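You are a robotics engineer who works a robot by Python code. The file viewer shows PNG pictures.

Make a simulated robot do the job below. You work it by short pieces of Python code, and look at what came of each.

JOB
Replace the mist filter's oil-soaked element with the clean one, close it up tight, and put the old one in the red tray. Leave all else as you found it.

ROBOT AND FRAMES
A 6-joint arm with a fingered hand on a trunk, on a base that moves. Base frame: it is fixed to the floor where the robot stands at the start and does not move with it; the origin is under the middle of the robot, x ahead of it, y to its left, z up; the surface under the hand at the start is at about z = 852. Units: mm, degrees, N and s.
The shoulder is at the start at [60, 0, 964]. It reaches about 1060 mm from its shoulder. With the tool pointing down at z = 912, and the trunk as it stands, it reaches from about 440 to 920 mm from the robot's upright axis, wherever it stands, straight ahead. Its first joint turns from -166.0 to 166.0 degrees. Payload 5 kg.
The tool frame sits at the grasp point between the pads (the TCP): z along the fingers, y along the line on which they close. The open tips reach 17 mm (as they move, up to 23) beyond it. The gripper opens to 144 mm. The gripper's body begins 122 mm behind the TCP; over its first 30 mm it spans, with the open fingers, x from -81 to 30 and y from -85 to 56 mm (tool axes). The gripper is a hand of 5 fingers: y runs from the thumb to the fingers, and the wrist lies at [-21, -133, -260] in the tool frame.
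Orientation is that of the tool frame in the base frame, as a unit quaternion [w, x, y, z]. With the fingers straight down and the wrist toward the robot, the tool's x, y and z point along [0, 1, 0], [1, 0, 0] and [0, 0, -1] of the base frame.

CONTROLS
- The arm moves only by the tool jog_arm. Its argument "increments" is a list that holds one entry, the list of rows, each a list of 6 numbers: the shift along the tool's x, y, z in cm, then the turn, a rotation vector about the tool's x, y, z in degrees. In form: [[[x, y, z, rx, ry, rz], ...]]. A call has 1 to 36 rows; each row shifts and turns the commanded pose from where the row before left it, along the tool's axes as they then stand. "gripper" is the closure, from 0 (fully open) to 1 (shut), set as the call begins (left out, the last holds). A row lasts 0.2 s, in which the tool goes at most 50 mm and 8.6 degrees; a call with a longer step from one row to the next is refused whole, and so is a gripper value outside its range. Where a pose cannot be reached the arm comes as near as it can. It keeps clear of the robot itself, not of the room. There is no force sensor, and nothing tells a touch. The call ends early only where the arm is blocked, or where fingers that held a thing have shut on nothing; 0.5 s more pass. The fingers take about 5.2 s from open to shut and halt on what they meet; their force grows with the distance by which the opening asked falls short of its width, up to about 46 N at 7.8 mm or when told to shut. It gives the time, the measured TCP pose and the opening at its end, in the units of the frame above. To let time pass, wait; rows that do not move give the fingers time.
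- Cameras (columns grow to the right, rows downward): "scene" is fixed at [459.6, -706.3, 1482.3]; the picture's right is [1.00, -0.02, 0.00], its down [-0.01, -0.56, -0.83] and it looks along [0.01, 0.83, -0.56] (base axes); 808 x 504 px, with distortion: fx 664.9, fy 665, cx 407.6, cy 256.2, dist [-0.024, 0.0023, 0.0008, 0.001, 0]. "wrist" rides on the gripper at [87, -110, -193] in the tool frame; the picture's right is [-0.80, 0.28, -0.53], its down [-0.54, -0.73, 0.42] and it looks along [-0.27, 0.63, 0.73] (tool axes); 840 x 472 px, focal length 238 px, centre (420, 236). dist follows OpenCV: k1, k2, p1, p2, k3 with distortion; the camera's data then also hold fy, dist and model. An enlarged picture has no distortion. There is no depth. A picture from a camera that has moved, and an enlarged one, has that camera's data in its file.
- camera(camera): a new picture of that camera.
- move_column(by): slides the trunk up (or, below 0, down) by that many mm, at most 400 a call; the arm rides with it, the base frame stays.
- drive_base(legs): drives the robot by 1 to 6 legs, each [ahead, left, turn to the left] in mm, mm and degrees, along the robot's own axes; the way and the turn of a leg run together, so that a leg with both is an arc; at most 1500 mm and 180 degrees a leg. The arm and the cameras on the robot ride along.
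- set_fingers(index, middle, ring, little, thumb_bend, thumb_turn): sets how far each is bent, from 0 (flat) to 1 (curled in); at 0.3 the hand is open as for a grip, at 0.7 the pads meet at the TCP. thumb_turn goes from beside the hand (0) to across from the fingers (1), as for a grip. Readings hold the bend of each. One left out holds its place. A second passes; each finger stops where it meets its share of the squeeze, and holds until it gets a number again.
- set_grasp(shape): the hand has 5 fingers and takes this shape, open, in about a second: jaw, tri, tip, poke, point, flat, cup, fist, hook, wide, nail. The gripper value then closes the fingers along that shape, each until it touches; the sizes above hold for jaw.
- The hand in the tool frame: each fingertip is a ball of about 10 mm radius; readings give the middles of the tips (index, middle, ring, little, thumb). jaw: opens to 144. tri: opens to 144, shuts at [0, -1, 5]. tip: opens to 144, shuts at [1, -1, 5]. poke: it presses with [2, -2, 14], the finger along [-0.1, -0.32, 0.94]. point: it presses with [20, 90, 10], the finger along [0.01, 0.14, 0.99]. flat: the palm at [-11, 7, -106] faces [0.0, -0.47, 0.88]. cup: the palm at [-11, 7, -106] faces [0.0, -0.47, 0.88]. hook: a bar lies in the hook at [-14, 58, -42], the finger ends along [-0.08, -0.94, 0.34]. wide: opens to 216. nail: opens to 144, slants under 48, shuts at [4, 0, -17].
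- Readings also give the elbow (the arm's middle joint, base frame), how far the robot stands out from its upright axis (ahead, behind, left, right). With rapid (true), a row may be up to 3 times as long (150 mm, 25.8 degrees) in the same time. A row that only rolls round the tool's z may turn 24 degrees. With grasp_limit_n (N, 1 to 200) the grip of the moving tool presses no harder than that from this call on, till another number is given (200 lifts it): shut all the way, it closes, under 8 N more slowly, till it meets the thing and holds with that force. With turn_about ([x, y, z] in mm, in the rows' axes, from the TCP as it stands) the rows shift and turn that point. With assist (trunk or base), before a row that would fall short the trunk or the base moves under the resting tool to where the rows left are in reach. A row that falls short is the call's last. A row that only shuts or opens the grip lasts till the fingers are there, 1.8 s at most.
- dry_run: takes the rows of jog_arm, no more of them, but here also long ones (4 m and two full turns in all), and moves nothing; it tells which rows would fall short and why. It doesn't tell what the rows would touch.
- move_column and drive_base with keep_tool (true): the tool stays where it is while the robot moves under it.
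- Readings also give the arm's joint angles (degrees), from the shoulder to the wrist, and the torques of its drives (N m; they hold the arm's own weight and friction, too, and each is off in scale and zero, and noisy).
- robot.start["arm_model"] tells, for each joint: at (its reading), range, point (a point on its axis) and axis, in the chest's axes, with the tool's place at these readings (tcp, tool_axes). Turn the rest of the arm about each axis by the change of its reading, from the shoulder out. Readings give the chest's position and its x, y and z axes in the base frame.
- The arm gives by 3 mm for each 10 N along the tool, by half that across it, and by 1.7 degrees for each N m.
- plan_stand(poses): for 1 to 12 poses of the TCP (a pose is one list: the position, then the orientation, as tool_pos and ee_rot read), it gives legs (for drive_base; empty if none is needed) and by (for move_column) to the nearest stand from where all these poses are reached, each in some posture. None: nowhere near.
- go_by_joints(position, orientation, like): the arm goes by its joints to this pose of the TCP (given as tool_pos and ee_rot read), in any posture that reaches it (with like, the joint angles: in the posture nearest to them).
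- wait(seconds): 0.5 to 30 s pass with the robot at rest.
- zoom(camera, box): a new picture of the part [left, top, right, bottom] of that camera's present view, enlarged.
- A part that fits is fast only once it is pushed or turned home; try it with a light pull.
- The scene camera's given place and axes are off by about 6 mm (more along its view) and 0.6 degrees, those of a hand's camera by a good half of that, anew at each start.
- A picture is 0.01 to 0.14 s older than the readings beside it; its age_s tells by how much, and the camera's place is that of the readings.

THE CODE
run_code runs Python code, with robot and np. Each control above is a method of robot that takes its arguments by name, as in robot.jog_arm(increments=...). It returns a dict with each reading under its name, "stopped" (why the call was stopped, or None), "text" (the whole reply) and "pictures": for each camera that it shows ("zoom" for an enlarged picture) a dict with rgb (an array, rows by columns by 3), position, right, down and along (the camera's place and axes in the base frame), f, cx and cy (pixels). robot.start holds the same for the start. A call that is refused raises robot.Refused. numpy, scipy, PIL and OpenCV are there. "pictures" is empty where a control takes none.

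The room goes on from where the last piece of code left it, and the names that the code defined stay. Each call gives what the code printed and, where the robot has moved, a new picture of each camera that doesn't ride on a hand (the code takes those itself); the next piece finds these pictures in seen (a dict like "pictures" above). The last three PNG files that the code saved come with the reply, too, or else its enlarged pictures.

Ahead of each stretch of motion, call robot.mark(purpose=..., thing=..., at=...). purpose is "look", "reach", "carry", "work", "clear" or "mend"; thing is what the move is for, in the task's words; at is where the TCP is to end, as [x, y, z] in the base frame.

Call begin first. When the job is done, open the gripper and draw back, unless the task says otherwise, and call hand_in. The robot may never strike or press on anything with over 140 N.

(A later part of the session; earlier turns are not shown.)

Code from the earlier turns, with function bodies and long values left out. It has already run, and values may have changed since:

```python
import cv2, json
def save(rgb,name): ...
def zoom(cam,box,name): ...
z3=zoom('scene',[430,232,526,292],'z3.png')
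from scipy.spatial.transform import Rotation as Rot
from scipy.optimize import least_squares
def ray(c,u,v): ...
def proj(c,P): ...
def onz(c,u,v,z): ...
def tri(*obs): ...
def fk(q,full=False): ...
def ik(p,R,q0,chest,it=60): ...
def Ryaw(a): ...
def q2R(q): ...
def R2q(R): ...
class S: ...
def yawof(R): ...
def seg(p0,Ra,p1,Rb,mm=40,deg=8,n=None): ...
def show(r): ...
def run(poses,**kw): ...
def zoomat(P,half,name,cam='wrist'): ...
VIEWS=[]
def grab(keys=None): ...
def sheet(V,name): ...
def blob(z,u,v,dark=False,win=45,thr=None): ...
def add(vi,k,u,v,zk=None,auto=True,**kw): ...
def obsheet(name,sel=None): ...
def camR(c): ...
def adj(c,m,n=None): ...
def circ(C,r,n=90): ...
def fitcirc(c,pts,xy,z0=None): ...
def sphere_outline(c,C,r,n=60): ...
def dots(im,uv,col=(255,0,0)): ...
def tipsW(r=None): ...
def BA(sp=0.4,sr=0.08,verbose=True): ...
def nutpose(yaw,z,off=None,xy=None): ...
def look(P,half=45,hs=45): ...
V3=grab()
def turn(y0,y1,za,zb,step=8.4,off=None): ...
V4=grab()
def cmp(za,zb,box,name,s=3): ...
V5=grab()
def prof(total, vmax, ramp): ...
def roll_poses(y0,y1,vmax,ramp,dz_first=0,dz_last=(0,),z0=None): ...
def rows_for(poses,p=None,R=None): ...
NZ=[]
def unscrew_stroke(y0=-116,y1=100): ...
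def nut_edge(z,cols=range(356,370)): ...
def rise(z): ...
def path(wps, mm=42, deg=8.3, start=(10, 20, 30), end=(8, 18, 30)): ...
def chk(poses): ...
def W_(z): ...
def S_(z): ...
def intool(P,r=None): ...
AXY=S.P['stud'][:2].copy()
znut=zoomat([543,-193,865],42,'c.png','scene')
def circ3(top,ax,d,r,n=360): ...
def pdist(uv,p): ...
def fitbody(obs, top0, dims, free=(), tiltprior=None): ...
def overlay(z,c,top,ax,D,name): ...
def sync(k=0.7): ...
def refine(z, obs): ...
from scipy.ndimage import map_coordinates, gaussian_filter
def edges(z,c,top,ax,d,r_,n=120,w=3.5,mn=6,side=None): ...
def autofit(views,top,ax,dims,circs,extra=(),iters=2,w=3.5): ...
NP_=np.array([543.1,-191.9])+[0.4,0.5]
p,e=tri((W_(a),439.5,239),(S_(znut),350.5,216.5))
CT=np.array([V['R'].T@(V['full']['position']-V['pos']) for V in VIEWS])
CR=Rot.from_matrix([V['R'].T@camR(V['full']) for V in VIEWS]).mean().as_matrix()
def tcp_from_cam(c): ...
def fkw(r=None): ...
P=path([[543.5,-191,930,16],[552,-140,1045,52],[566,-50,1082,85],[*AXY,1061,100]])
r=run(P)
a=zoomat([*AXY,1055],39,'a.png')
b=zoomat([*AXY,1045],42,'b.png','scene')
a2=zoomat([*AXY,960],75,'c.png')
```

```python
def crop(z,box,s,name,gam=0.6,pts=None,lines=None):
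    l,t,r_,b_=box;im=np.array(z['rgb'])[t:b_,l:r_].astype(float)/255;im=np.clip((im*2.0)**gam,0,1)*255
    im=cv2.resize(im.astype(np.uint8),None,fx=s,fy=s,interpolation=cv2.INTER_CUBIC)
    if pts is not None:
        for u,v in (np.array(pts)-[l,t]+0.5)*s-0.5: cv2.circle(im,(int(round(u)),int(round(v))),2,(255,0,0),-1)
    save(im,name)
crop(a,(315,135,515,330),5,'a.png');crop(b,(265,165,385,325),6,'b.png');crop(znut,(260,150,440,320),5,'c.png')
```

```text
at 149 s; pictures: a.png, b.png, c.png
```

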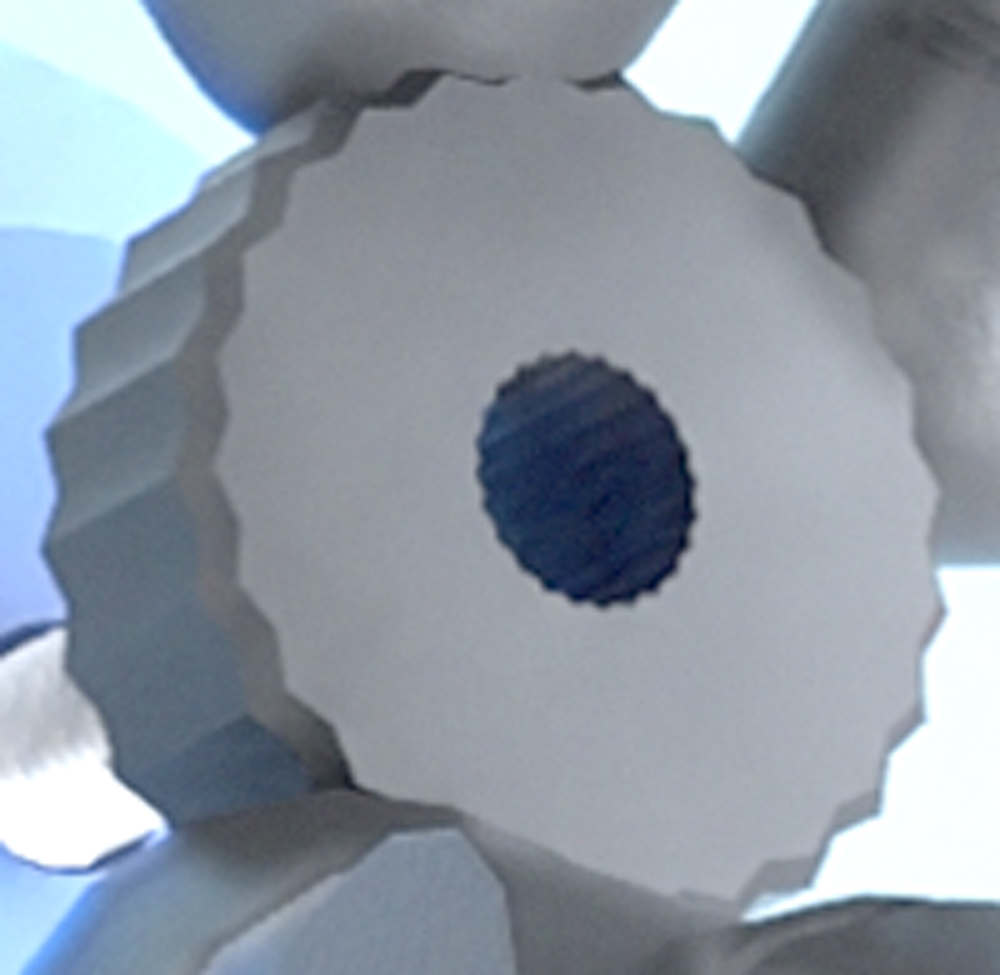

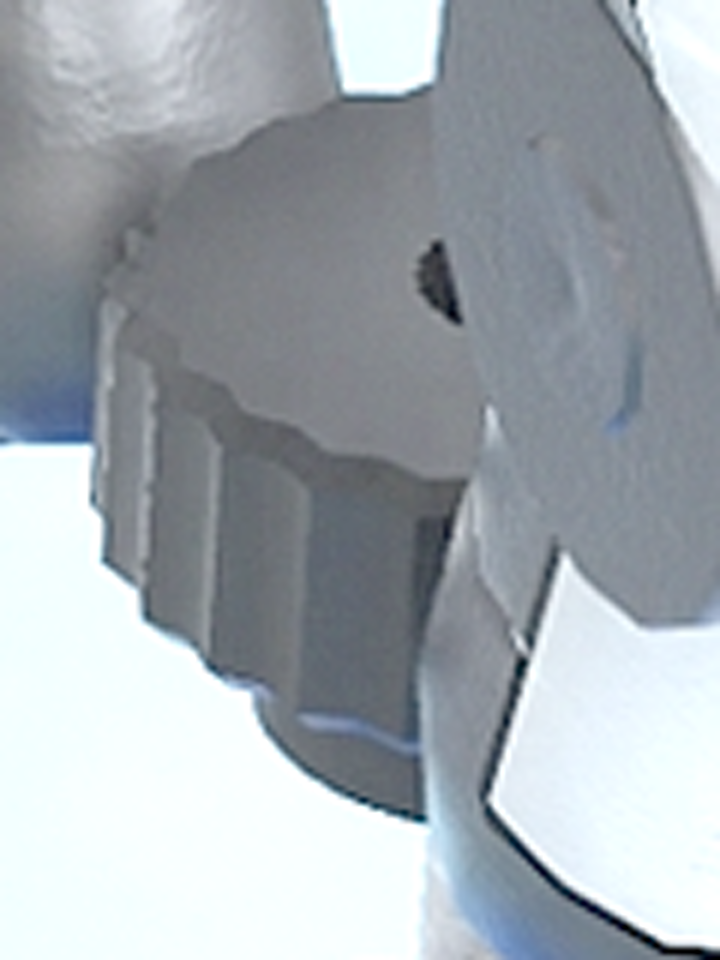

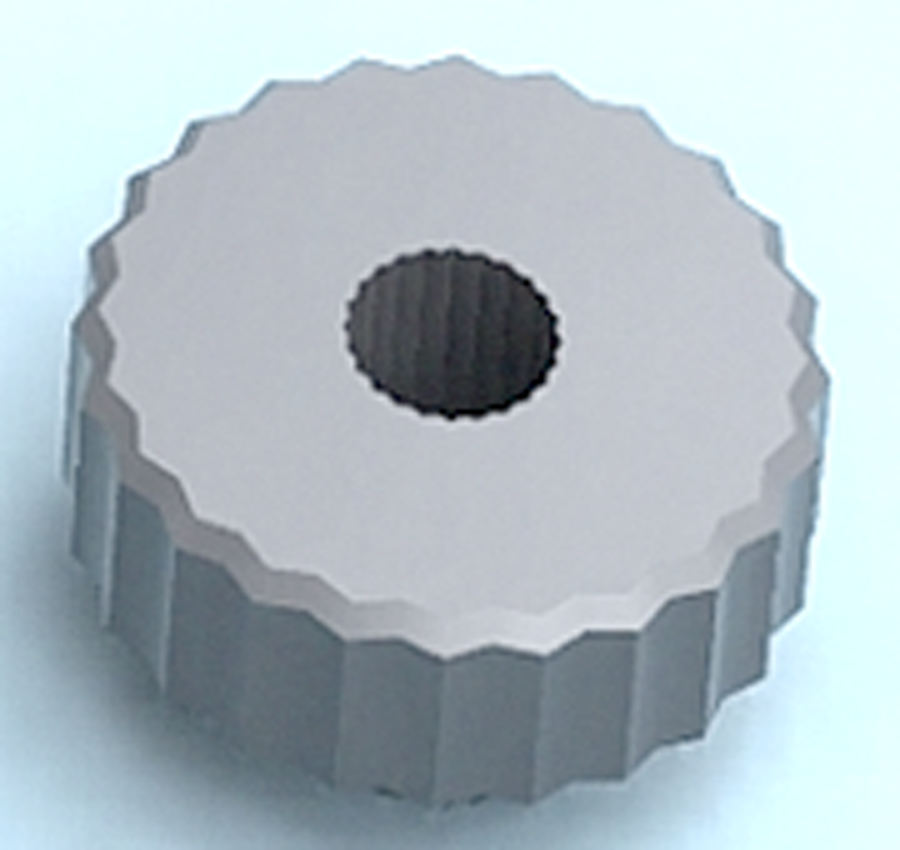

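```python
def uncrop(pts,box,s): return (np.array(pts,float)+0.5)/s-0.5+box[:2]
def ringpts(top,ax,ph,d,r_):
    e1=np.cross(ax,[0,1,0]);e1/=np.linalg.norm(e1);e2=np.cross(ax,e1);t=np.radians(ph+15*np.arange(24))
    return top-ax*d+r_*(np.outer(np.cos(t),e1)+np.outer(np.sin(t),e2))
NUT={'A':[0,14],'B':[1,15],'C':[9.5,15],'hole':[0,4.2],'col':[16.4,9]}
def fitnut(obs,top0,free=(),fixtilt=False):
    def un(x):
        D={k:list(v) for k,v in NUT.items()}
        for (k,j),val in zip(free,x[6:]):D[k][j]=val
        ax=np.array([np.tan(np.radians(x[3])),np.tan(np.radians(x[4])),1]);return x[:3]+top0,ax/np.linalg.norm(ax),x[5],D
    def res(x):
        top,ax,ph,D=un(x);r=[]
        for c,k,pts in obs:
            if k=='c': r+=list(3*(proj(c,top)[0]-pts[0]))
            elif k in 'ABC':
                uv=proj(c,ringpts(top,ax,ph,*D[k]))
                for p in pts: r+=list(uv[((uv-p)**2).sum(1).argmin()]-p)
            else:
                uv=proj(c,circ3(top,ax,*D[k]));r+=[1.5*pdist(uv,np.array(p,float)) for p in pts]
        if fixtilt: r+=list(x[2:5]*50)
        return r
    best=min((least_squares(res,np.r_[.01,.01,.01,tx,ty,ph,[NUT[k][j] for k,j in free]],loss='soft_l1',f_scale=0.7) for ph in (1,5,9,12) for tx,ty in ((.1,.1),(3,0),(-3,0),(0,3),(0,-3))),key=lambda s:s.cost)
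    top,ax,ph,D=un(best.x);print('top',top,'tilt',best.x[3:5],'ph',ph%15,'free',best.x[6:],'rms',np.sqrt(np.mean(best.fun**2)).round(2));return top,ax,ph,D
bx=(260,150,440,320);c=S_(znut)
t0=onz(c,*uncrop([(453,334)],bx,5)[0],867.3)
_,_,_,D=fitnut([(c,'c',uncrop([(453,334)],bx,5)),(c,'B',uncrop([(818,299),(831,378),(779,530),(717,590),(638,632),(544,657),(444,659),(344,640),(252,600),(175,545),(75,322),(90,248)],bx,5)),(c,'C',uncrop([(803,610),(765,680),(704,737),(625,780),(533,803),(435,805),(72,557)],bx,5)),(c,'A',uncrop([(112,239),(97,308),(106,382),(139,453),(192,515),(265,566),(352,601),(457,57),(551,76),(362,61)],bx,5))],t0,free=[('A',1),('B',0),('B',1),('C',0),('C',1)],fixtilt=True)
NUT.update(D)
ca2=refine(a2,[('bbl',*blob(a2,386.5,123,win=12,thr=200)),('bfl',*blob(a2,168,294,win=16,thr=140)),('bfr',*blob(a2,302,459,win=12,thr=170))])
ca=dict(a);ca.update({k:ca2[k] for k in ('position','right','down','along')});cb=S_(b)
ba=(315,135,515,330);bb=(265,165,385,325)
obsw=[(ca,'c',uncrop([(586,478)],ba,5)),(ca,'A',uncrop([(365,108),(297,168),(246,251),(219,351),(217,466),(241,582),(290,692),(797,196),(863,283),(912,385),(940,495)],ba,5)),(ca,'C',uncrop([(128,243),(75,330),(44,434),(42,549),(65,668),(113,775)],ba,5)),(ca,'B',uncrop([(925,720),(880,815),(815,883),(247,715)],ba,5))]
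obss=[(cb,'B',uncrop([(309,487),(221,448),(415,522)],bb,6)),(cb,'C',uncrop([(90,497),(103,561),(143,620),(207,672),(298,715)],bb,6)),(cb,'col',uncrop([(254,712),(300,773),(360,803),(420,820)],bb,6)),(cb,'hole',uncrop([(416,277),(440,240),(460,323)],bb,6))]
t0,e=tri((ca,*uncrop([(586,478)],ba,5)[0]),(cb,355,212));print(t0,e)
fitnut(obsw,t0)
top,ax,ph,D=fitnut(obsw+obss,t0);print('bottom',top-16.4*ax,AXY,intool(top))
for z,c,bx,s,nm in ((a,ca,ba,5,'a.png'),(b,cb,bb,6,'b.png')):
    crop(z,bx,s,nm,pts=np.vstack([proj(c,ringpts(top,ax,ph,*NUT[k])) for k in ('A','C','col','hole')]))
```

```text
top [ 543.03 -191.48  867.3 ] tilt [-0.  0.] ph 8.975589448531931 free [14.04  1.06 14.99 10.   14.98] rms 0.35
view fix [ 0.57 -0.12  0.01 -0.04 -0.16 -0.02] res [-0.24  0.13  0.35  0.35  0.35  0.18]
[ 568.26   -9.01 1056.48] [np.float64(0.13085359608219102), np.float64(0.1308535960822973)]
top [ 567.47  -10.33 1058.56] tilt [-0.34  1.06] ph 7.950211470629005 free [] rms 0.47
top [ 568.04   -9.31 1056.83] tilt [-0.35  0.77] ph 7.988170615471909 free [] rms 0.87
bottom [ 568.14   -9.53 1040.43] [570.03  -7.89] [ 0.4  -1.86  2.28]
at 149 s; pictures: a.png, b.png
```

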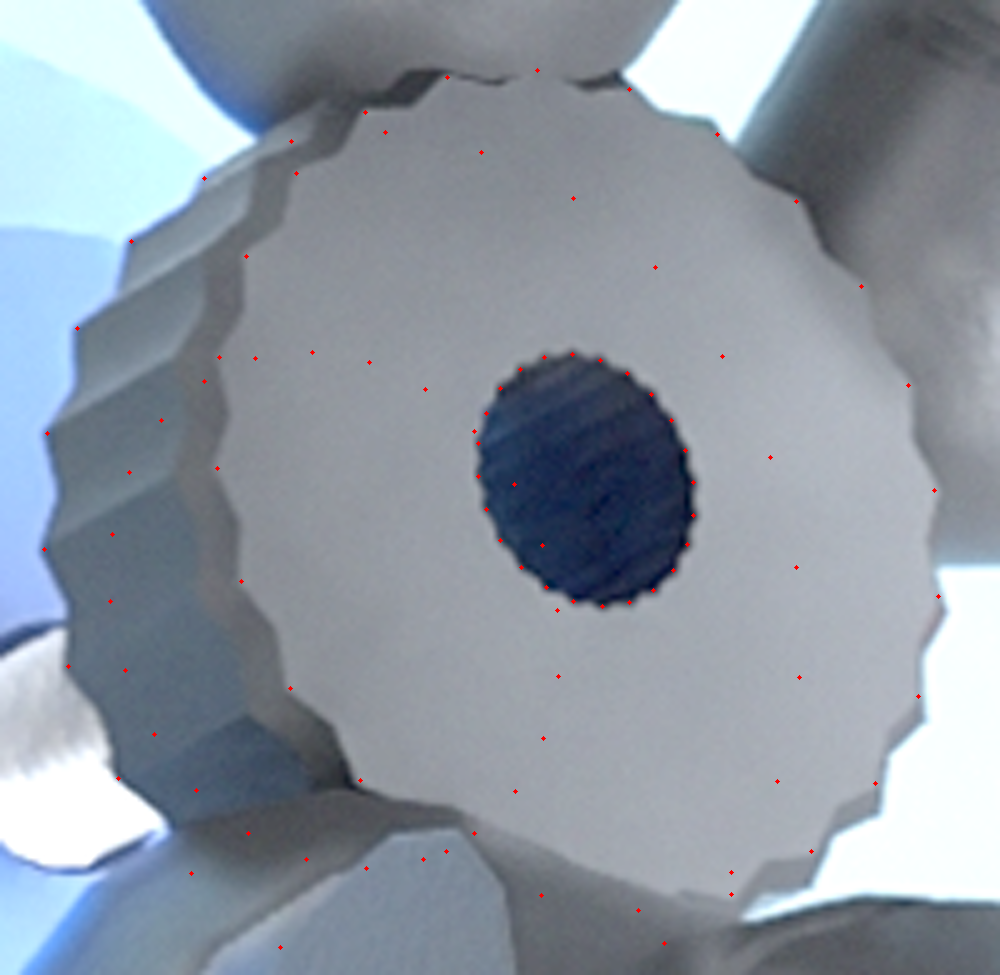

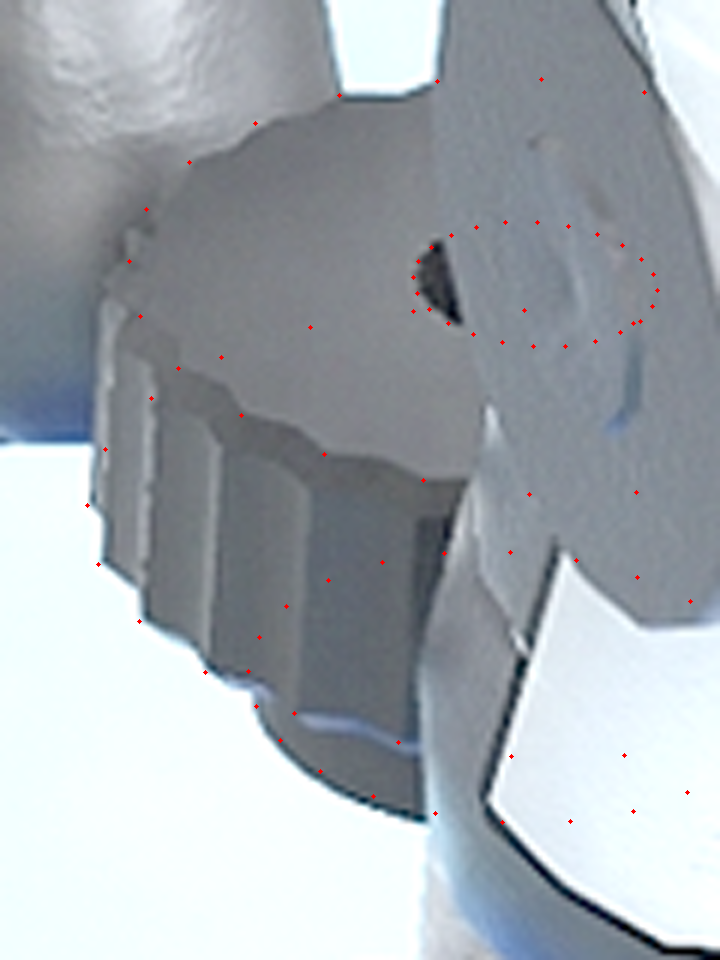

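```python
NTOP=top.copy();P0=S.p.copy()
xy=S.p[:2]+[1.85,1.5]
r=run([nutpose(100,P0[2]-d,xy=xy) for d in (2,4,6,8,10)])
a=zoomat([*AXY,1045],39,'a.png');b=zoomat([*AXY,1045],42,'b.png','scene')
exp=np.r_[AXY,NTOP[2]-10]
crop(b,(265,195,385,355),5,'c.png',pts=np.vstack([proj(S_(b),ringpts(exp,ax,ph,*NUT[k])) for k in ('A','C','col','hole')]))
print(proj(W_(a),exp))
```

```text
t 150.0 stop None pos [571.8, -5.1, 1049.3] yaw 100.1 err [-0.1  1.3 -1.7] [-0.11 -0.01  0.1 ] w 20.1
  tips [[11.9, 16.7, 6.8], [-12.4, 16.4, 4.8], [-35.8, -7.1, -93.2], [-52.5, -8.3, -100.1], [0.1, -25.5, 4.0]] bend [0.66, 0.67, 1.0, 1.0, 0.62, 1.0]
  q [13.5, 20.0, 0.0, 71.7, -11.6, 128.4, -156.2] tau [1.77, -29.08, 0.82, -16.22, 1.5, 1.13, -0.04] chest [0.9, 0.4, 964.3]
[[450.18 240.17]]
at 150 s; pictures: scene, a.png, b.png, c.png
```

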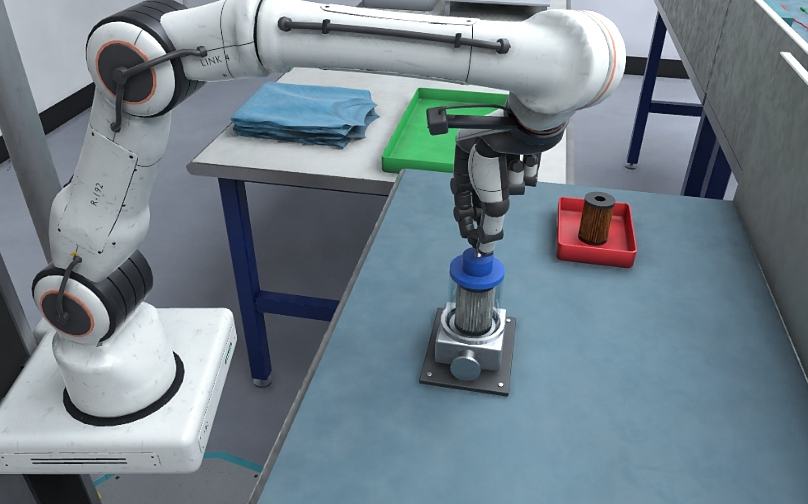

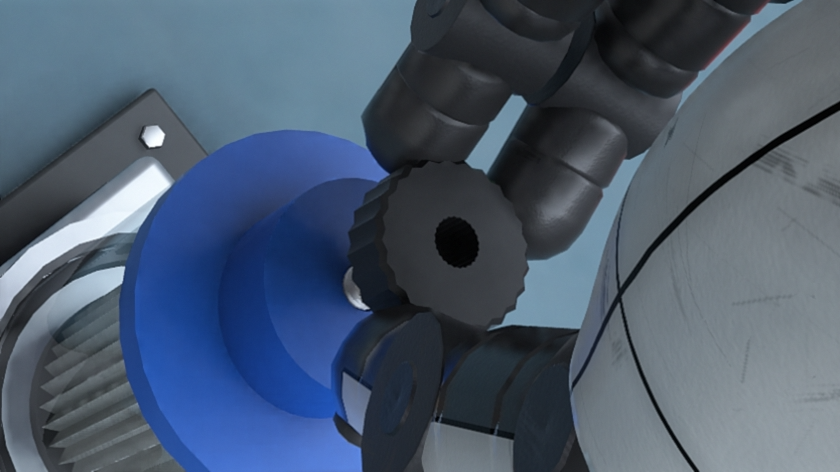

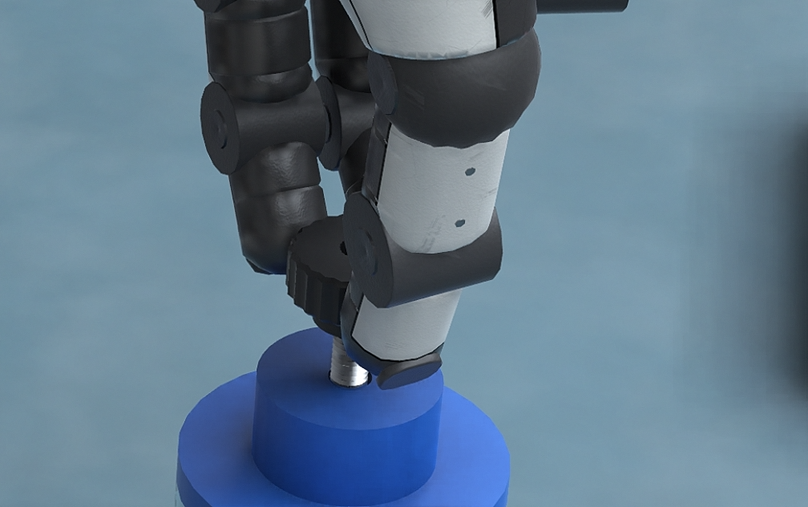

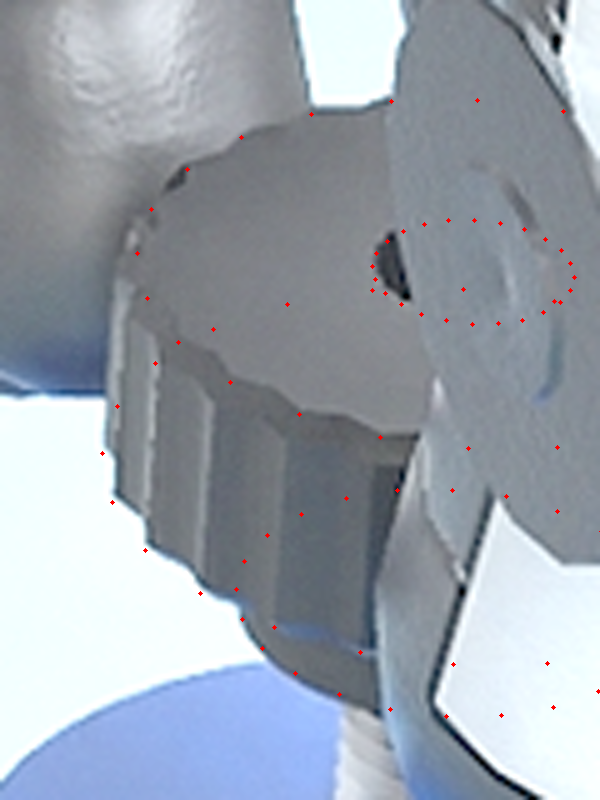

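```python
r=run([nutpose(100,P0[2]-d,xy=xy) for d in (13,16.5,19.5,21.5,22.8)])
a=zoomat([*AXY,1035],39,'a.png');zn=zoom('scene',[430,232,526,292],'b.png');print(rise(zn),nut_edge(zn))
```

```text
t 151.2 stop None pos [571.1, -4.1, 1037.0] yaw 99.9 err [-0.8  2.3 -1.2] [ 0.01 -0.11 -0.13] w 20.2
  tips [[13.1, 17.5, 6.3], [-12.4, 16.4, 4.8], [-35.8, -7.1, -93.2], [-52.5, -8.3, -100.1], [0.8, -25.0, 4.4]] bend [0.66, 0.67, 1.0, 1.0, 0.62, 1.0]
  q [13.5, 19.8, 0.0, 73.5, -10.2, 126.0, -155.7] tau [1.63, -26.93, 0.93, -15.39, 0.95, 0.75, -0.2] chest [0.6, 0.5, 964.4]
b.png {'position': [459.6, -706.3, 1482.3], 'right': [0.9999, -0.0161, 0.0], 'down': [-0.0089, -0.5561, -0.8311], 'along': [0.0134, 0.8309, -0.5562], 'f': 5594.7, 'cx': -188.7, 'cy': 204.5, 'age_s': 0.032} (507, 808, 3)
39.0 [nan nan nan nan nan  1.  8. 13. 19. 25. 30. 33. 33. 33.]
at 151 s; pictures: scene, a.png, b.png
```

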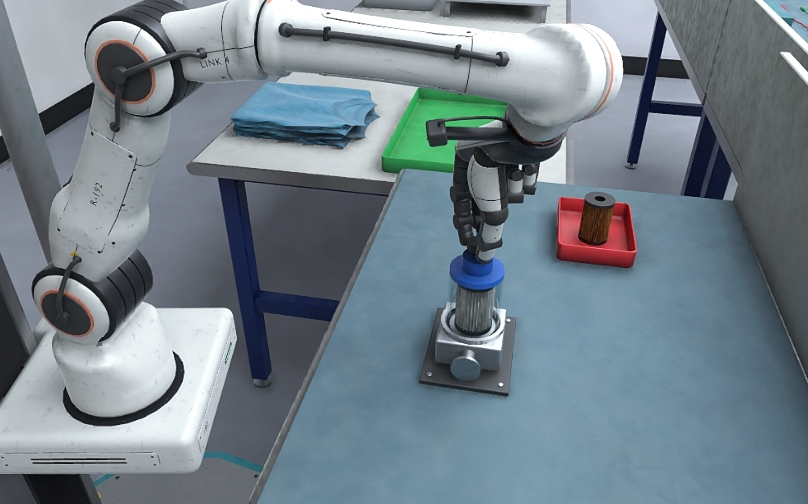

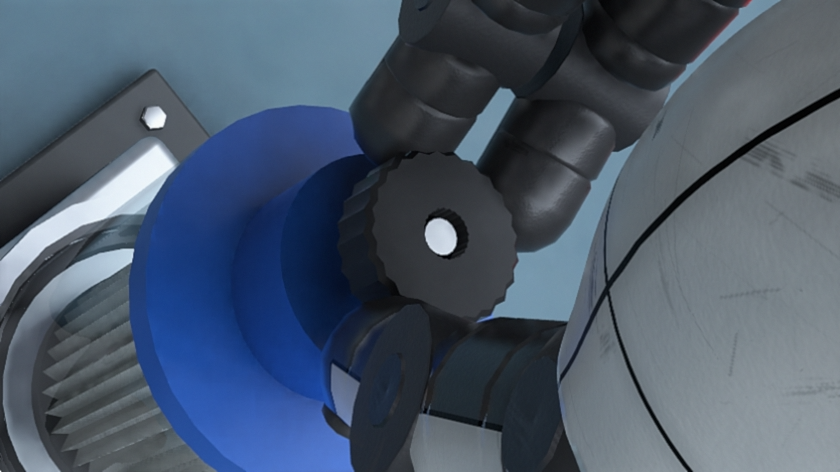

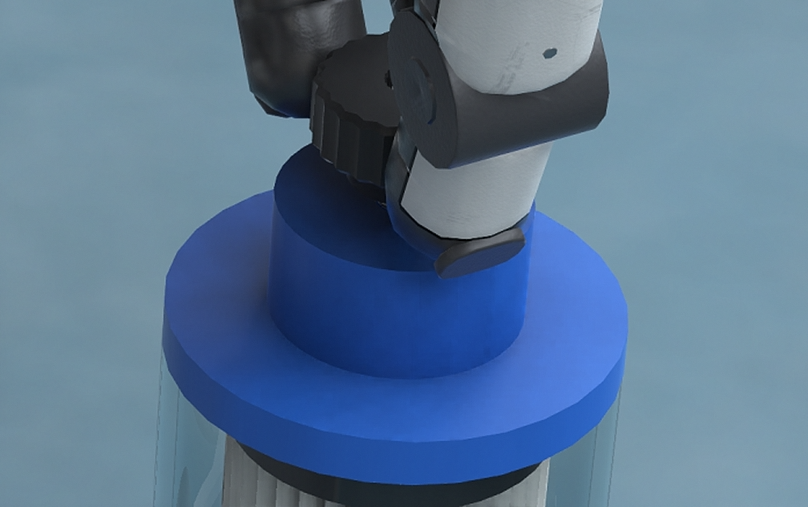

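```python
pc,Rc_=tcp_from_cam(a)
pn=onz(W_(a),446,233.5,1035.5);print(pn,Rc_.T@(pn-pc),pc)
off=np.r_[0.5*((Rc_.T@(pn-pc))[:2]+[1.5,-2.7]),0];print(off)
S.p=np.r_[(np.r_[AXY,0]-S.R@off)[:2],1036.2]
robot.mark(purpose='work',thing='screw the knurled nut down',at=[570,-8,1035])
r=run(turn(100,-116,1036.2,1035.1,off=off))
S.yaw=-116;S.down=216.
a=zoomat([*AXY,1035],39,'a.png');zn=zoom('scene',[430,232,526,292],'b.png')
```

```text
[ 569.7    -6.13 1035.5 ] [-0.06 -0.28  2.88] [ 569.58   -5.87 1038.38]
[ 0.72 -1.49  0.  ]
t 156.7 stop None pos [569.1, -8.9, 1037.8] yaw -116.2 err [0.4 0.  2.7] [-0.41 -0.26 -0.24] w 19.8
  tips [[11.7, 15.6, 5.2], [-11.5, 16.3, 5.9], [-35.2, -6.2, -92.7], [-52.5, -8.3, -100.1], [-0.8, -24.2, 3.9]] bend [0.67, 0.67, 1.0, 1.0, 0.62, 1.0]
  q [-12.5, 18.2, 0.0, 75.9, -83.2, 139.1, 71.8] tau [1.94, -27.8, 0.81, -17.16, -1.99, -1.11, 0.21] chest [0.6, 0.9, 964.4]
b.png {'position': [459.6, -706.3, 1482.3], 'right': [0.9999, -0.0161, 0.0], 'down': [-0.0089, -0.5561, -0.8311], 'along': [0.0134, 0.8309, -0.5562], 'f': 5594.7, 'cx': -188.7, 'cy': 204.5, 'age_s': 0.024} (507, 808, 3)
at 157 s; pictures: scene, a.png, b.png
```

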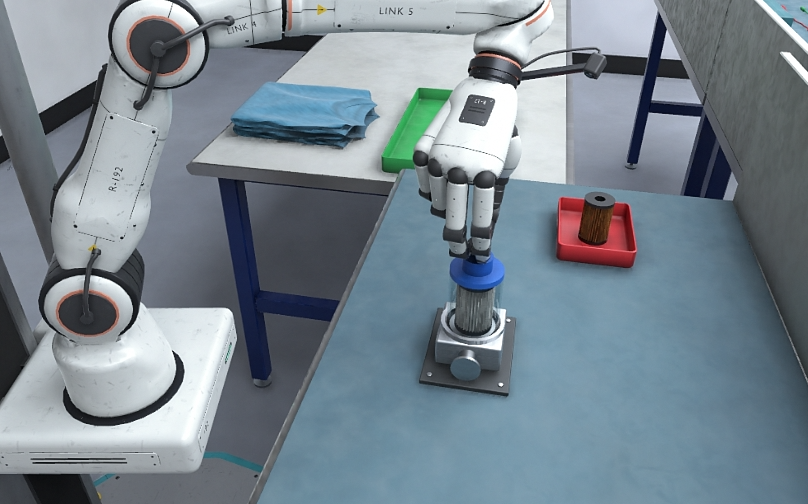

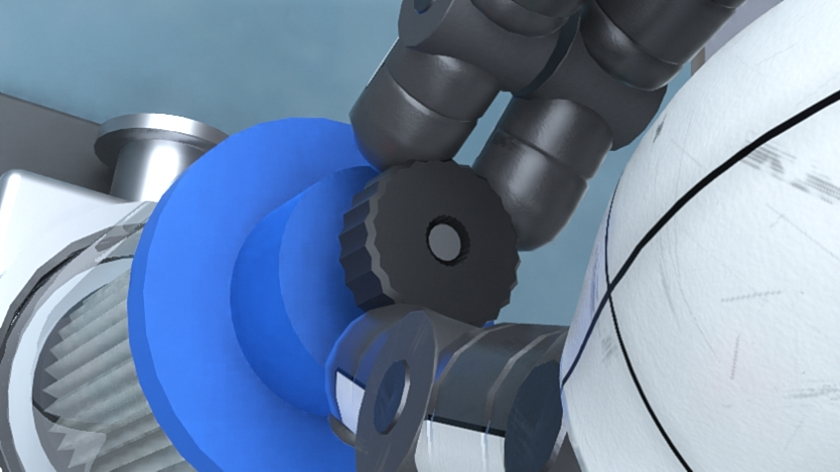

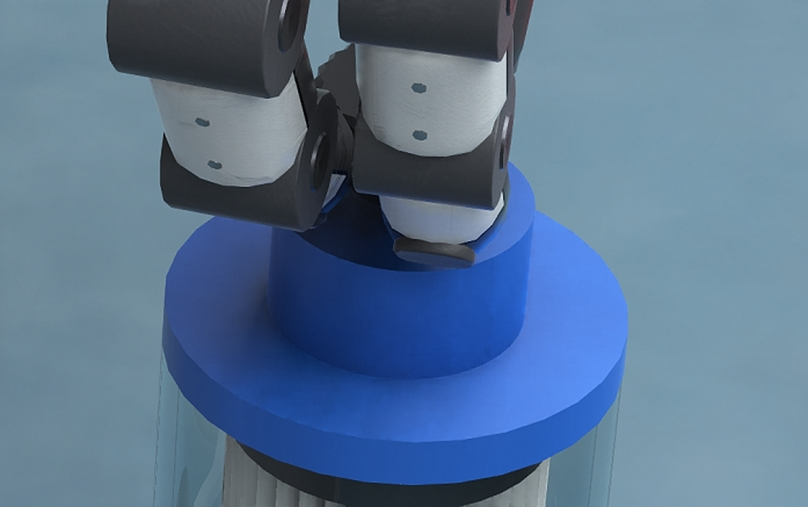

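```python
def nut_edge2(z):
    g=np.array(z['rgb']).astype(float);out={}
    for x in range(335,400):
        col=g[:110,x];bg=(col[:,2]>110)&(col[:,2]-col[:,0]>25);idx=np.where(bg)[0]
        if len(idx): out[x]=idx.max()
    return out
E00=nut_edge2(z3)
def rise2(z):
    e=nut_edge2(z);d=np.array([E00[x]-e[x] for x in e if x-2 in e and x+2 in e and abs(e[x+2]-e[x-2])<=3 and E00[x]-e[x]>-6]);return (np.median(d) if len(d) else np.nan),len(d)
def est_pos():
    c=robot.camera(camera='wrist')['pictures']['wrist'];return (np.array(S.last['tool_pos'])+tcp_from_cam(c)[0])/2
def regrip(z,y0=100):
    robot.mark(purpose='reach',thing='knurled nut, fresh grip for the next turn',at=[570,-7.9,round(z,1)])
    r=run([(S.p,S.R)]+roll_poses(S.yaw,y0,23,(8,15),z0=z),gripper=0.69);S.yaw=y0
    zn=robot.zoom(camera='scene',box=[430,232,526,292])['pictures']['zoom'];NZ.append((-S.down,zn))
    h=rise2(zn);e=est_pos()-S.p;print('down',S.down,'expected px %.1f'%(28-S.down/360*1.25*5.7),'measured',h,'pos err',e)
    return r,h[0],e
def screw(z,y1=-116,f=18):
    robot.mark(purpose='work',thing='screw the knurled nut down',at=[570,-7.9,round(z-0.8,1)])
    r=run([(S.p,S.R)]+roll_poses(S.yaw,y1,15,(5,8.4,12),dz_first=-0.5,dz_last=(-0.3,0),z0=z),gripper=1.0,grasp_limit_n=f)
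    S.down+=S.yaw-y1;S.yaw=y1;return r
def zgrip(): return 1031.6+4.9-S.down/360*1.25
S.p=S.p+[0.2,0,1.2]
r,h,e=regrip(zgrip());save(NZ[-1][1]['rgb'],'b.png');a=zoomat([*AXY,1035],39,'a.png')
```

```text
t 161.2 stop None pos [571.2, -6.0, 1036.5] yaw 100.0 err [1.2 1.9 0.8] [ 0.05 -0.57 -0.02] w 45.9
  tips [[11.8, 31.9, 4.9], [-11.6, 32.2, 6.0], [-35.3, -9.7, -78.6], [-50.3, -12.4, -88.4], [0.5, -33.9, 3.9]] bend [0.58, 0.58, 0.95, 0.96, 0.57, 1.0]
  q [13.7, 19.6, 0.0, 74.1, -9.7, 125.2, -155.8] tau [0.23, -28.13, 0.69, -16.34, 1.76, 1.51, -0.09] chest [0.8, 0.3, 964.3]
down 216.0 expected px 23.7 measured (np.float64(23.0), 34) pos err [0.62 1.21 0.42]
at 161 s; pictures: scene, b.png, a.png
```

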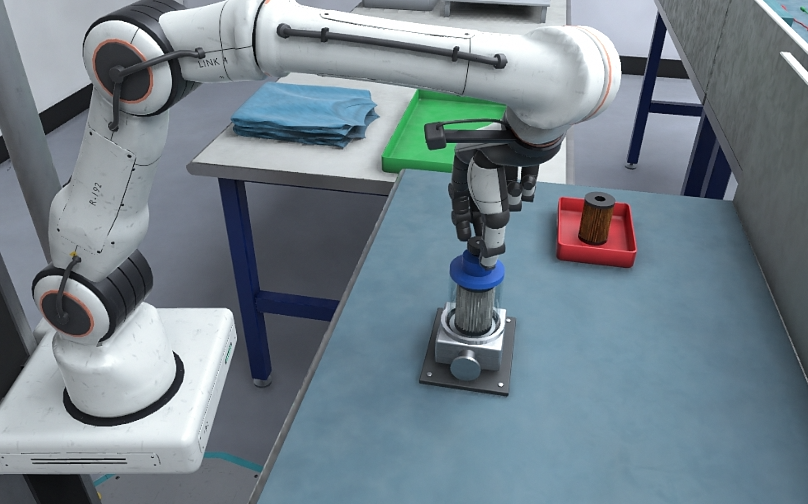

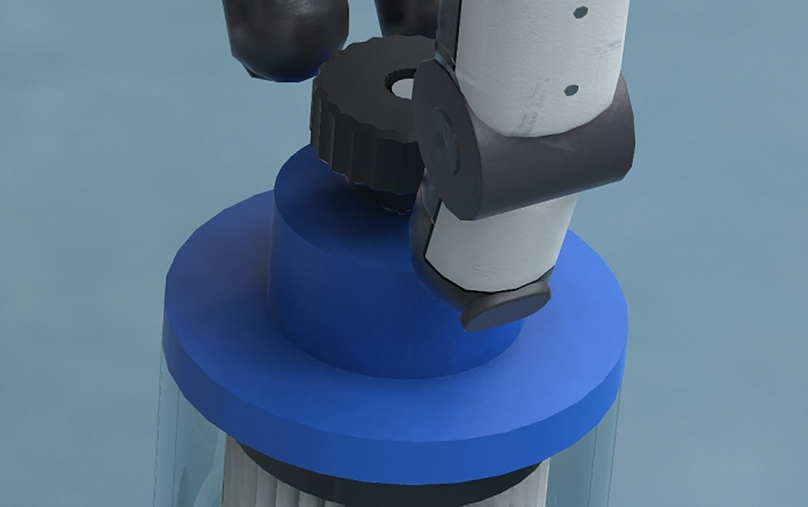

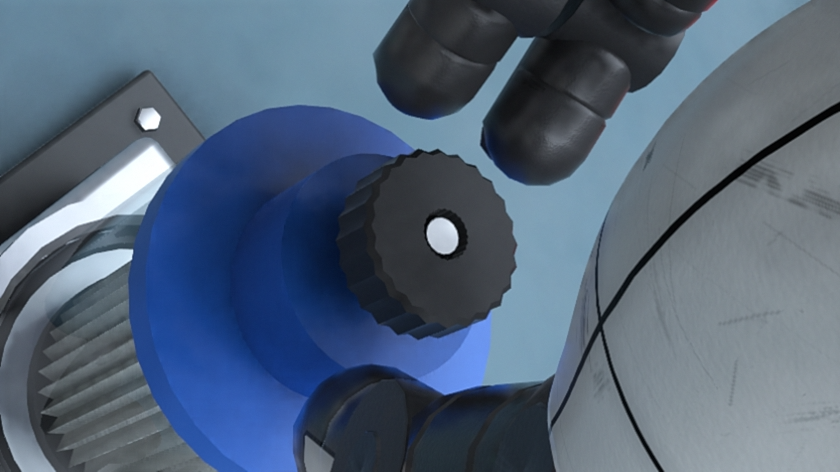

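```python
for i in range(5):
    z=zgrip();S.p=S.p+0.5*e
    r=screw(z)
    if r['stopped']:break
    r,h,e=regrip(zgrip())
    if r['stopped'] or not abs(h-(27.5-S.down/360*1.25*5.7))<2.2 or h<5.2: break
save(NZ[-1][1]['rgb'],'b.png');a=zoomat([*AXY,1030],39,'a.png')
```

```text
t 166.8 stop None pos [569.5, -6.5, 1034.8] yaw -116.0 err [-0.5  1.4 -0.2] [-0.16 -0.2  -0.02] w 21.9
  tips [[12.0, 19.4, 4.3], [-11.4, 17.6, 5.3], [-35.8, -6.4, -93.5], [-52.8, -7.5, -99.8], [-1.3, -22.5, 4.0]] bend [0.66, 0.66, 1.0, 1.0, 0.63, 1.0]
  q [-12.6, 18.3, 0.0, 76.1, -82.7, 138.6, 72.2] tau [4.25, -27.92, 0.82, -17.4, -2.6, -1.3, 0.32] chest [0.9, 1.6, 964.2]
t 171.5 stop None pos [570.8, -8.5, 1036.7] yaw 100.0 err [ 0.8 -0.6  1.7] [-0.18 -0.59 -0.02] w 45.0
  tips [[12.4, 31.7, 5.3], [-11.9, 32.5, 6.0], [-36.1, -10.0, -79.6], [-51.1, -11.2, -88.2], [-0.1, -34.2, 3.9]] bend [0.58, 0.58, 0.95, 0.96, 0.58, 1.0]
  q [13.8, 19.3, 0.0, 74.4, -9.8, 125.0, -155.7] tau [-0.06, -28.47, 0.82, -16.69, 1.79, 1.47, 0.0] chest [0.7, 0.3, 964.3]
down 432.0 expected px 19.4 measured (np.float64(19.0), 35) pos err [ 0.02 -0.54  1.49]
t 176.8 stop None pos [571.5, -6.4, 1034.2] yaw -115.9 err [1.5 1.5 0. ] [ 0.01 -0.47  0.12] w 21.6
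  tips [[12.6, 19.6, 4.8], [-12.0, 19.6, 5.3], [-35.6, -6.5, -93.5], [-53.4, -7.0, -99.9], [-1.2, -21.8, 4.1]] bend [0.65, 0.65, 1.0, 1.0, 0.64, 1.0]
  q [-12.7, 18.3, 0.0, 76.1, -82.3, 138.0, 72.6] tau [4.52, -27.11, 0.87, -16.11, -2.39, -0.94, 0.16] chest [0.2, 1.5, 963.9]
t 181.4 stop None pos [570.3, -7.9, 1034.0] yaw 99.8 err [ 0.3 -0.  -0.2] [-0.21 -0.25 -0.24] w 44.2
  tips [[12.0, 31.7, 5.2], [-12.2, 32.1, 6.1], [-35.2, -9.8, -79.1], [-51.6, -11.3, -87.4], [-0.5, -34.2, 5.0]] bend [0.58, 0.58, 0.95, 0.96, 0.58, 1.0]
  q [13.8, 19.5, 0.0, 74.4, -9.7, 124.8, -155.4] tau [-0.11, -28.18, 0.32, -16.6, 1.81, 1.45, -0.11] chest [1.2, 0.6, 964.1]
down 648.0 expected px 15.2 measured (np.float64(15.0), 27) pos err [-0.22 -0.5   0.04]
t 186.9 stop None pos [570.8, -6.8, 1032.0] yaw -115.9 err [ 0.8  1.1 -1.5] [-0.27 -0.17  0.12] w 19.2
  tips [[13.0, 18.3, 4.2], [-12.6, 18.9, 5.5], [-36.2, -5.9, -93.1], [-52.8, -7.3, -100.1], [-1.4, -22.1, 4.7]] bend [0.65, 0.65, 1.0, 1.0, 0.64, 1.0]
  q [-12.7, 18.4, 0.0, 76.3, -82.2, 137.9, 72.8] tau [3.56, -28.59, 0.74, -17.62, -2.43, -0.89, 0.11] chest [0.8, 0.7, 963.4]
t 191.6 stop None pos [571.0, -7.4, 1032.0] yaw 99.8 err [ 1.   0.5 -1.5] [ 0.13 -0.22 -0.24] w 42.6
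  tips [[11.3, 33.6, 6.2], [-12.8, 31.7, 5.6], [-35.2, -9.8, -78.5], [-51.0, -12.1, -87.9], [0.1, -33.7, 4.0]] bend [0.57, 0.58, 0.95, 0.96, 0.58, 1.0]
  q [13.8, 19.8, 0.0, 74.3, -9.6, 124.9, -155.4] tau [0.14, -27.95, 0.74, -16.58, 1.71, 1.45, -0.06] chest [0.4, 1.4, 963.6]
down 864.0 expected px 10.9 measured (np.float64(11.0), 29) pos err [ 0.74  0.2  -1.12]
t 196.8 stop None pos [569.7, -6.0, 1032.1] yaw -116.2 err [-0.3  1.9 -0.6] [-0.16 -0.2  -0.24] w 19.9
  tips [[11.4, 19.6, 5.6], [-12.5, 19.1, 5.2], [-36.2, -5.7, -92.6], [-53.1, -6.7, -100.0], [-1.2, -21.9, 4.5]] bend [0.64, 0.66, 1.0, 1.0, 0.64, 1.0]
  q [-12.7, 18.3, 0.0, 76.4, -82.1, 138.0, 73.0] tau [3.17, -28.63, 0.93, -17.09, -2.42, -0.75, 0.15] chest [0.6, 0.0, 964.6]
t 201.6 stop None pos [570.1, -7.5, 1030.9] yaw 99.8 err [ 0.1  0.4 -1.8] [-0.08 -0.35 -0.24] w 43.4
  tips [[11.9, 33.4, 6.7], [-13.5, 31.5, 6.2], [-35.1, -9.5, -79.5], [-51.3, -10.6, -87.7], [0.5, -33.3, 4.5]] bend [0.57, 0.58, 0.95, 0.96, 0.58, 1.0]
  q [13.8, 19.5, 0.0, 74.8, -9.4, 124.5, -155.5] tau [0.7, -28.91, 0.99, -16.34, 1.78, 1.45, -0.01] chest [1.1, -0.0, 963.8]
down 1080.0 expected px 6.6 measured (np.float64(8.0), 35) pos err [ 0.16 -0.22 -1.83]
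t 206.8 stop None pos [568.9, -5.6, 1030.7] yaw -116.3 err [-1.1  2.3 -1.2] [-0.64 -0.21 -0.35] w 20.3
  tips [[12.3, 18.7, 5.0], [-13.1, 21.1, 6.4], [-36.4, -6.4, -92.2], [-52.2, -8.1, -99.9], [0.4, -21.7, 4.3]] bend [0.65, 0.64, 1.0, 1.0, 0.64, 1.0]
  q [-12.8, 18.3, 0.0, 76.5, -82.4, 138.0, 73.2] tau [3.52, -28.6, 0.69, -17.83, -2.58, -1.17, 0.24] chest [2.1, 0.6, 963.6]
t 211.4 stop None pos [570.4, -8.0, 1032.8] yaw 99.8 err [ 0.4 -0.1  0.8] [-0.1  -0.12 -0.24] w 46.3
  tips [[12.2, 31.9, 5.2], [-12.7, 32.4, 5.0], [-35.0, -9.7, -78.2], [-52.3, -12.1, -87.6], [0.6, -33.7, 4.1]] bend [0.58, 0.58, 0.95, 0.96, 0.57, 1.0]
  q [13.7, 19.6, 0.0, 74.5, -9.8, 125.0, -155.5] tau [0.24, -28.21, 0.72, -16.49, 1.75, 1.49, -0.03] chest [0.0, 0.4, 964.4]
down 1296.0 expected px 2.3 measured (np.float64(4.0), 35) pos err [-0.86 -0.12  0.3 ]
at 211 s; pictures: scene, b.png, a.png
```

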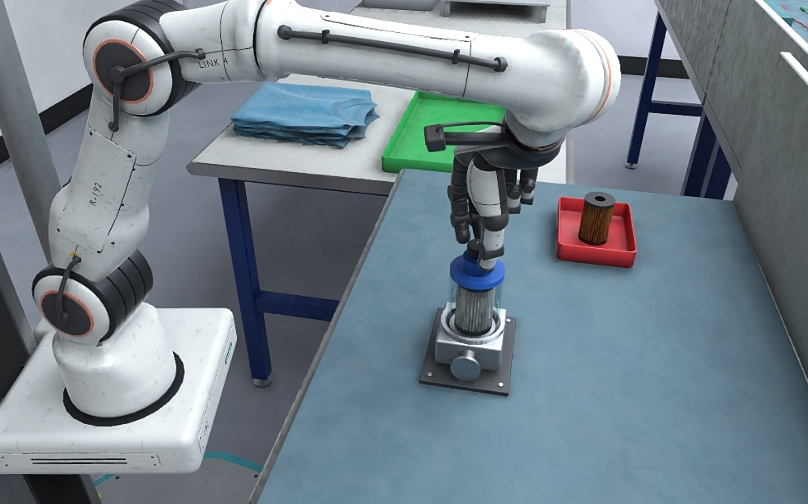

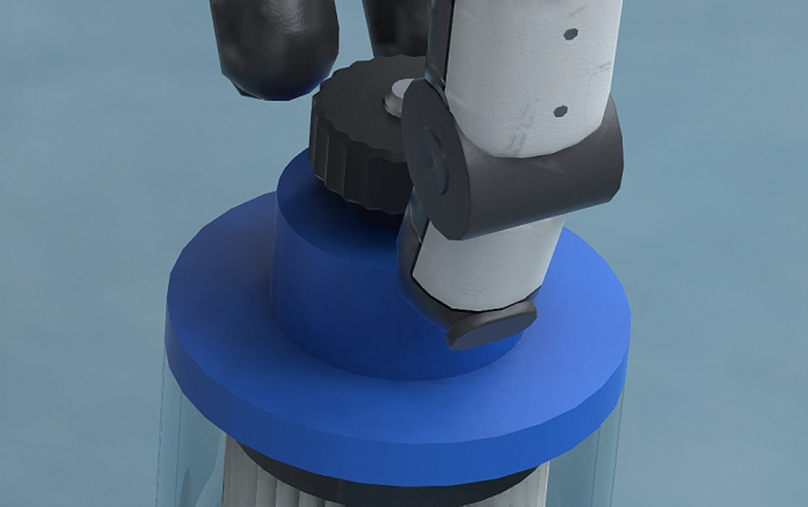

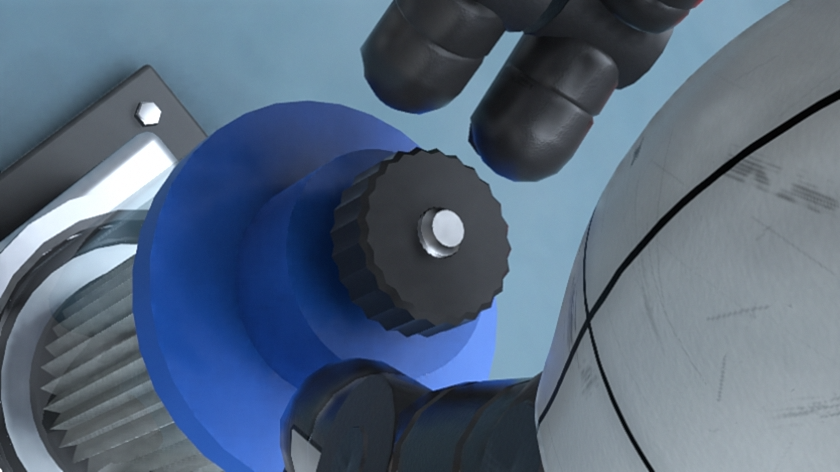

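```python
def nutphase(z,c,ztop=1031):
    # tooth phase (mod 15 deg), centre and height from the top face's outline
    im=gaussian_filter(np.array(z['rgb']).astype(float).mean(2),0.7);gy,gx=np.gradient(im);G=np.minimum(np.hypot(gx,gy),8)
    t=np.arange(0,360,1.25);best=[]
    def score(x):
        ph,dx,dy,dz=x;s=0
        tri_=np.abs(((t-ph)%15)-7.5)/7.5
        v=np.array(c['position'])[:2]-AXY;v/=np.linalg.norm(v);f=np.cos(np.radians(t))*v[0]+np.sin(np.radians(t))*v[1]
        for d,r_,m in ((0,14.04,f>-2),(1.06,15,f>-0.2),(10,15,f>0.2)):
            rr=r_-0.75*(1-tri_);P=np.c_[AXY[0]+dx+rr*np.cos(np.radians(t)),AXY[1]+dy+rr*np.sin(np.radians(t)),np.full(len(t),ztop+dz-d)][m]
            uv=proj(c,P);s+=map_coordinates(G,[uv[:,1],uv[:,0]],order=1).sum()
        return -s
    from scipy.optimize import minimize
    g=sorted((score([ph,dx,dy,0]),ph,dx,dy) for ph in np.arange(0,15,2.5) for dx in np.arange(-2,2.1,.25) for dy in np.arange(-2,2.1,.25))[:5]
    rs=[minimize(lambda x:score([x[0]*10,x[1],x[2],0]),[ph/10,dx,dy],method='Nelder-Mead',options={'initial_simplex':np.array([ph/10,dx,dy])+np.vstack([np.zeros(3),0.12*np.eye(3)])}) for _,ph,dx,dy in g]
    s=min(rs,key=lambda s:s.fun);return round(s.x[0]*10%15,1),s.x[1:].round(2),round(-s.fun)
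print('start, tight:',nutphase(V3['z']['stud'],W_(V3['z']['stud']),1030.6),nutphase(z3,S_(z3),1030.6))
print('after 100:',nutphase(V4['z']['stud'],W_(V4['z']['stud'])),'after 200:',nutphase(V5['z']['stud'],W_(V5['z']['stud'])))
print('now',nutphase(a,W_(a)))
S.p=S.p+0.5*e
robot.mark(purpose='work',thing='tighten the knurled nut',at=[570,-7.9,1031.5])
r=run([(S.p,S.R)]+roll_poses(100,-20,13,(5,8.4),dz_first=-0.2,dz_last=(-0.2,0),z0=1032.0),gripper=1.0,grasp_limit_n=35);S.yaw=-20;S.down+=120
a=zoomat([*AXY,1030],39,'a.png');zn=zoom('scene',[430,232,526,292],'b.png');print(rise2(zn),nutphase(a,W_(a)),nutphase(zn,S_(zn),1030.6))
cmp(z3,zn,(290,40,530,260),'c.png',2.5)
```

```text
start, tight: (np.float64(2.8), array([-0.12, -0.12]), 3125) (np.float64(2.9), array([0.06, 0.87]), 3691)
after 100: (np.float64(11.4), array([0.3 , 0.66]), 2487) after 200: (np.float64(4.8), array([0.33, 0.6 ]), 2790)
now (np.float64(14.7), array([-1.58,  0.79]), 3151)
t 215.4 stop None pos [568.7, -5.7, 1032.5] yaw -20.4 err [-1.3  2.2  0.9] [ 0.01 -0.41 -0.36] w 17.5
  tips [[13.8, 17.9, 5.8], [-12.9, 17.6, 3.6], [-36.0, -5.5, -93.3], [-52.3, -8.0, -100.1], [-0.7, -22.0, 4.4]] bend [0.66, 0.66, 1.0, 1.0, 0.64, 1.0]
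  q [-2.9, -12.2, 0.0, 111.4, -33.4, 55.0, 17.3] tau [1.97, -18.13, 0.85, -23.22, -1.26, -2.3, 0.03] chest [1.5, 0.4, 965.1]
b.png {'position': [459.6, -706.3, 1482.3], 'right': [0.9999, -0.0161, 0.0], 'down': [-0.0089, -0.5561, -0.8311], 'along': [0.0134, 0.8309, -0.5562], 'f': 5594.7, 'cx': -188.7, 'cy': 204.5, 'age_s': 0.024} (507, 808, 3)
(np.float64(1.0), 37) (np.float64(4.8), array([ 0.57, -1.06]), 2360) (np.float64(5.1), array([0.12, 1.11]), 2596)
at 215 s; pictures: scene, a.png, b.png, c.png
```

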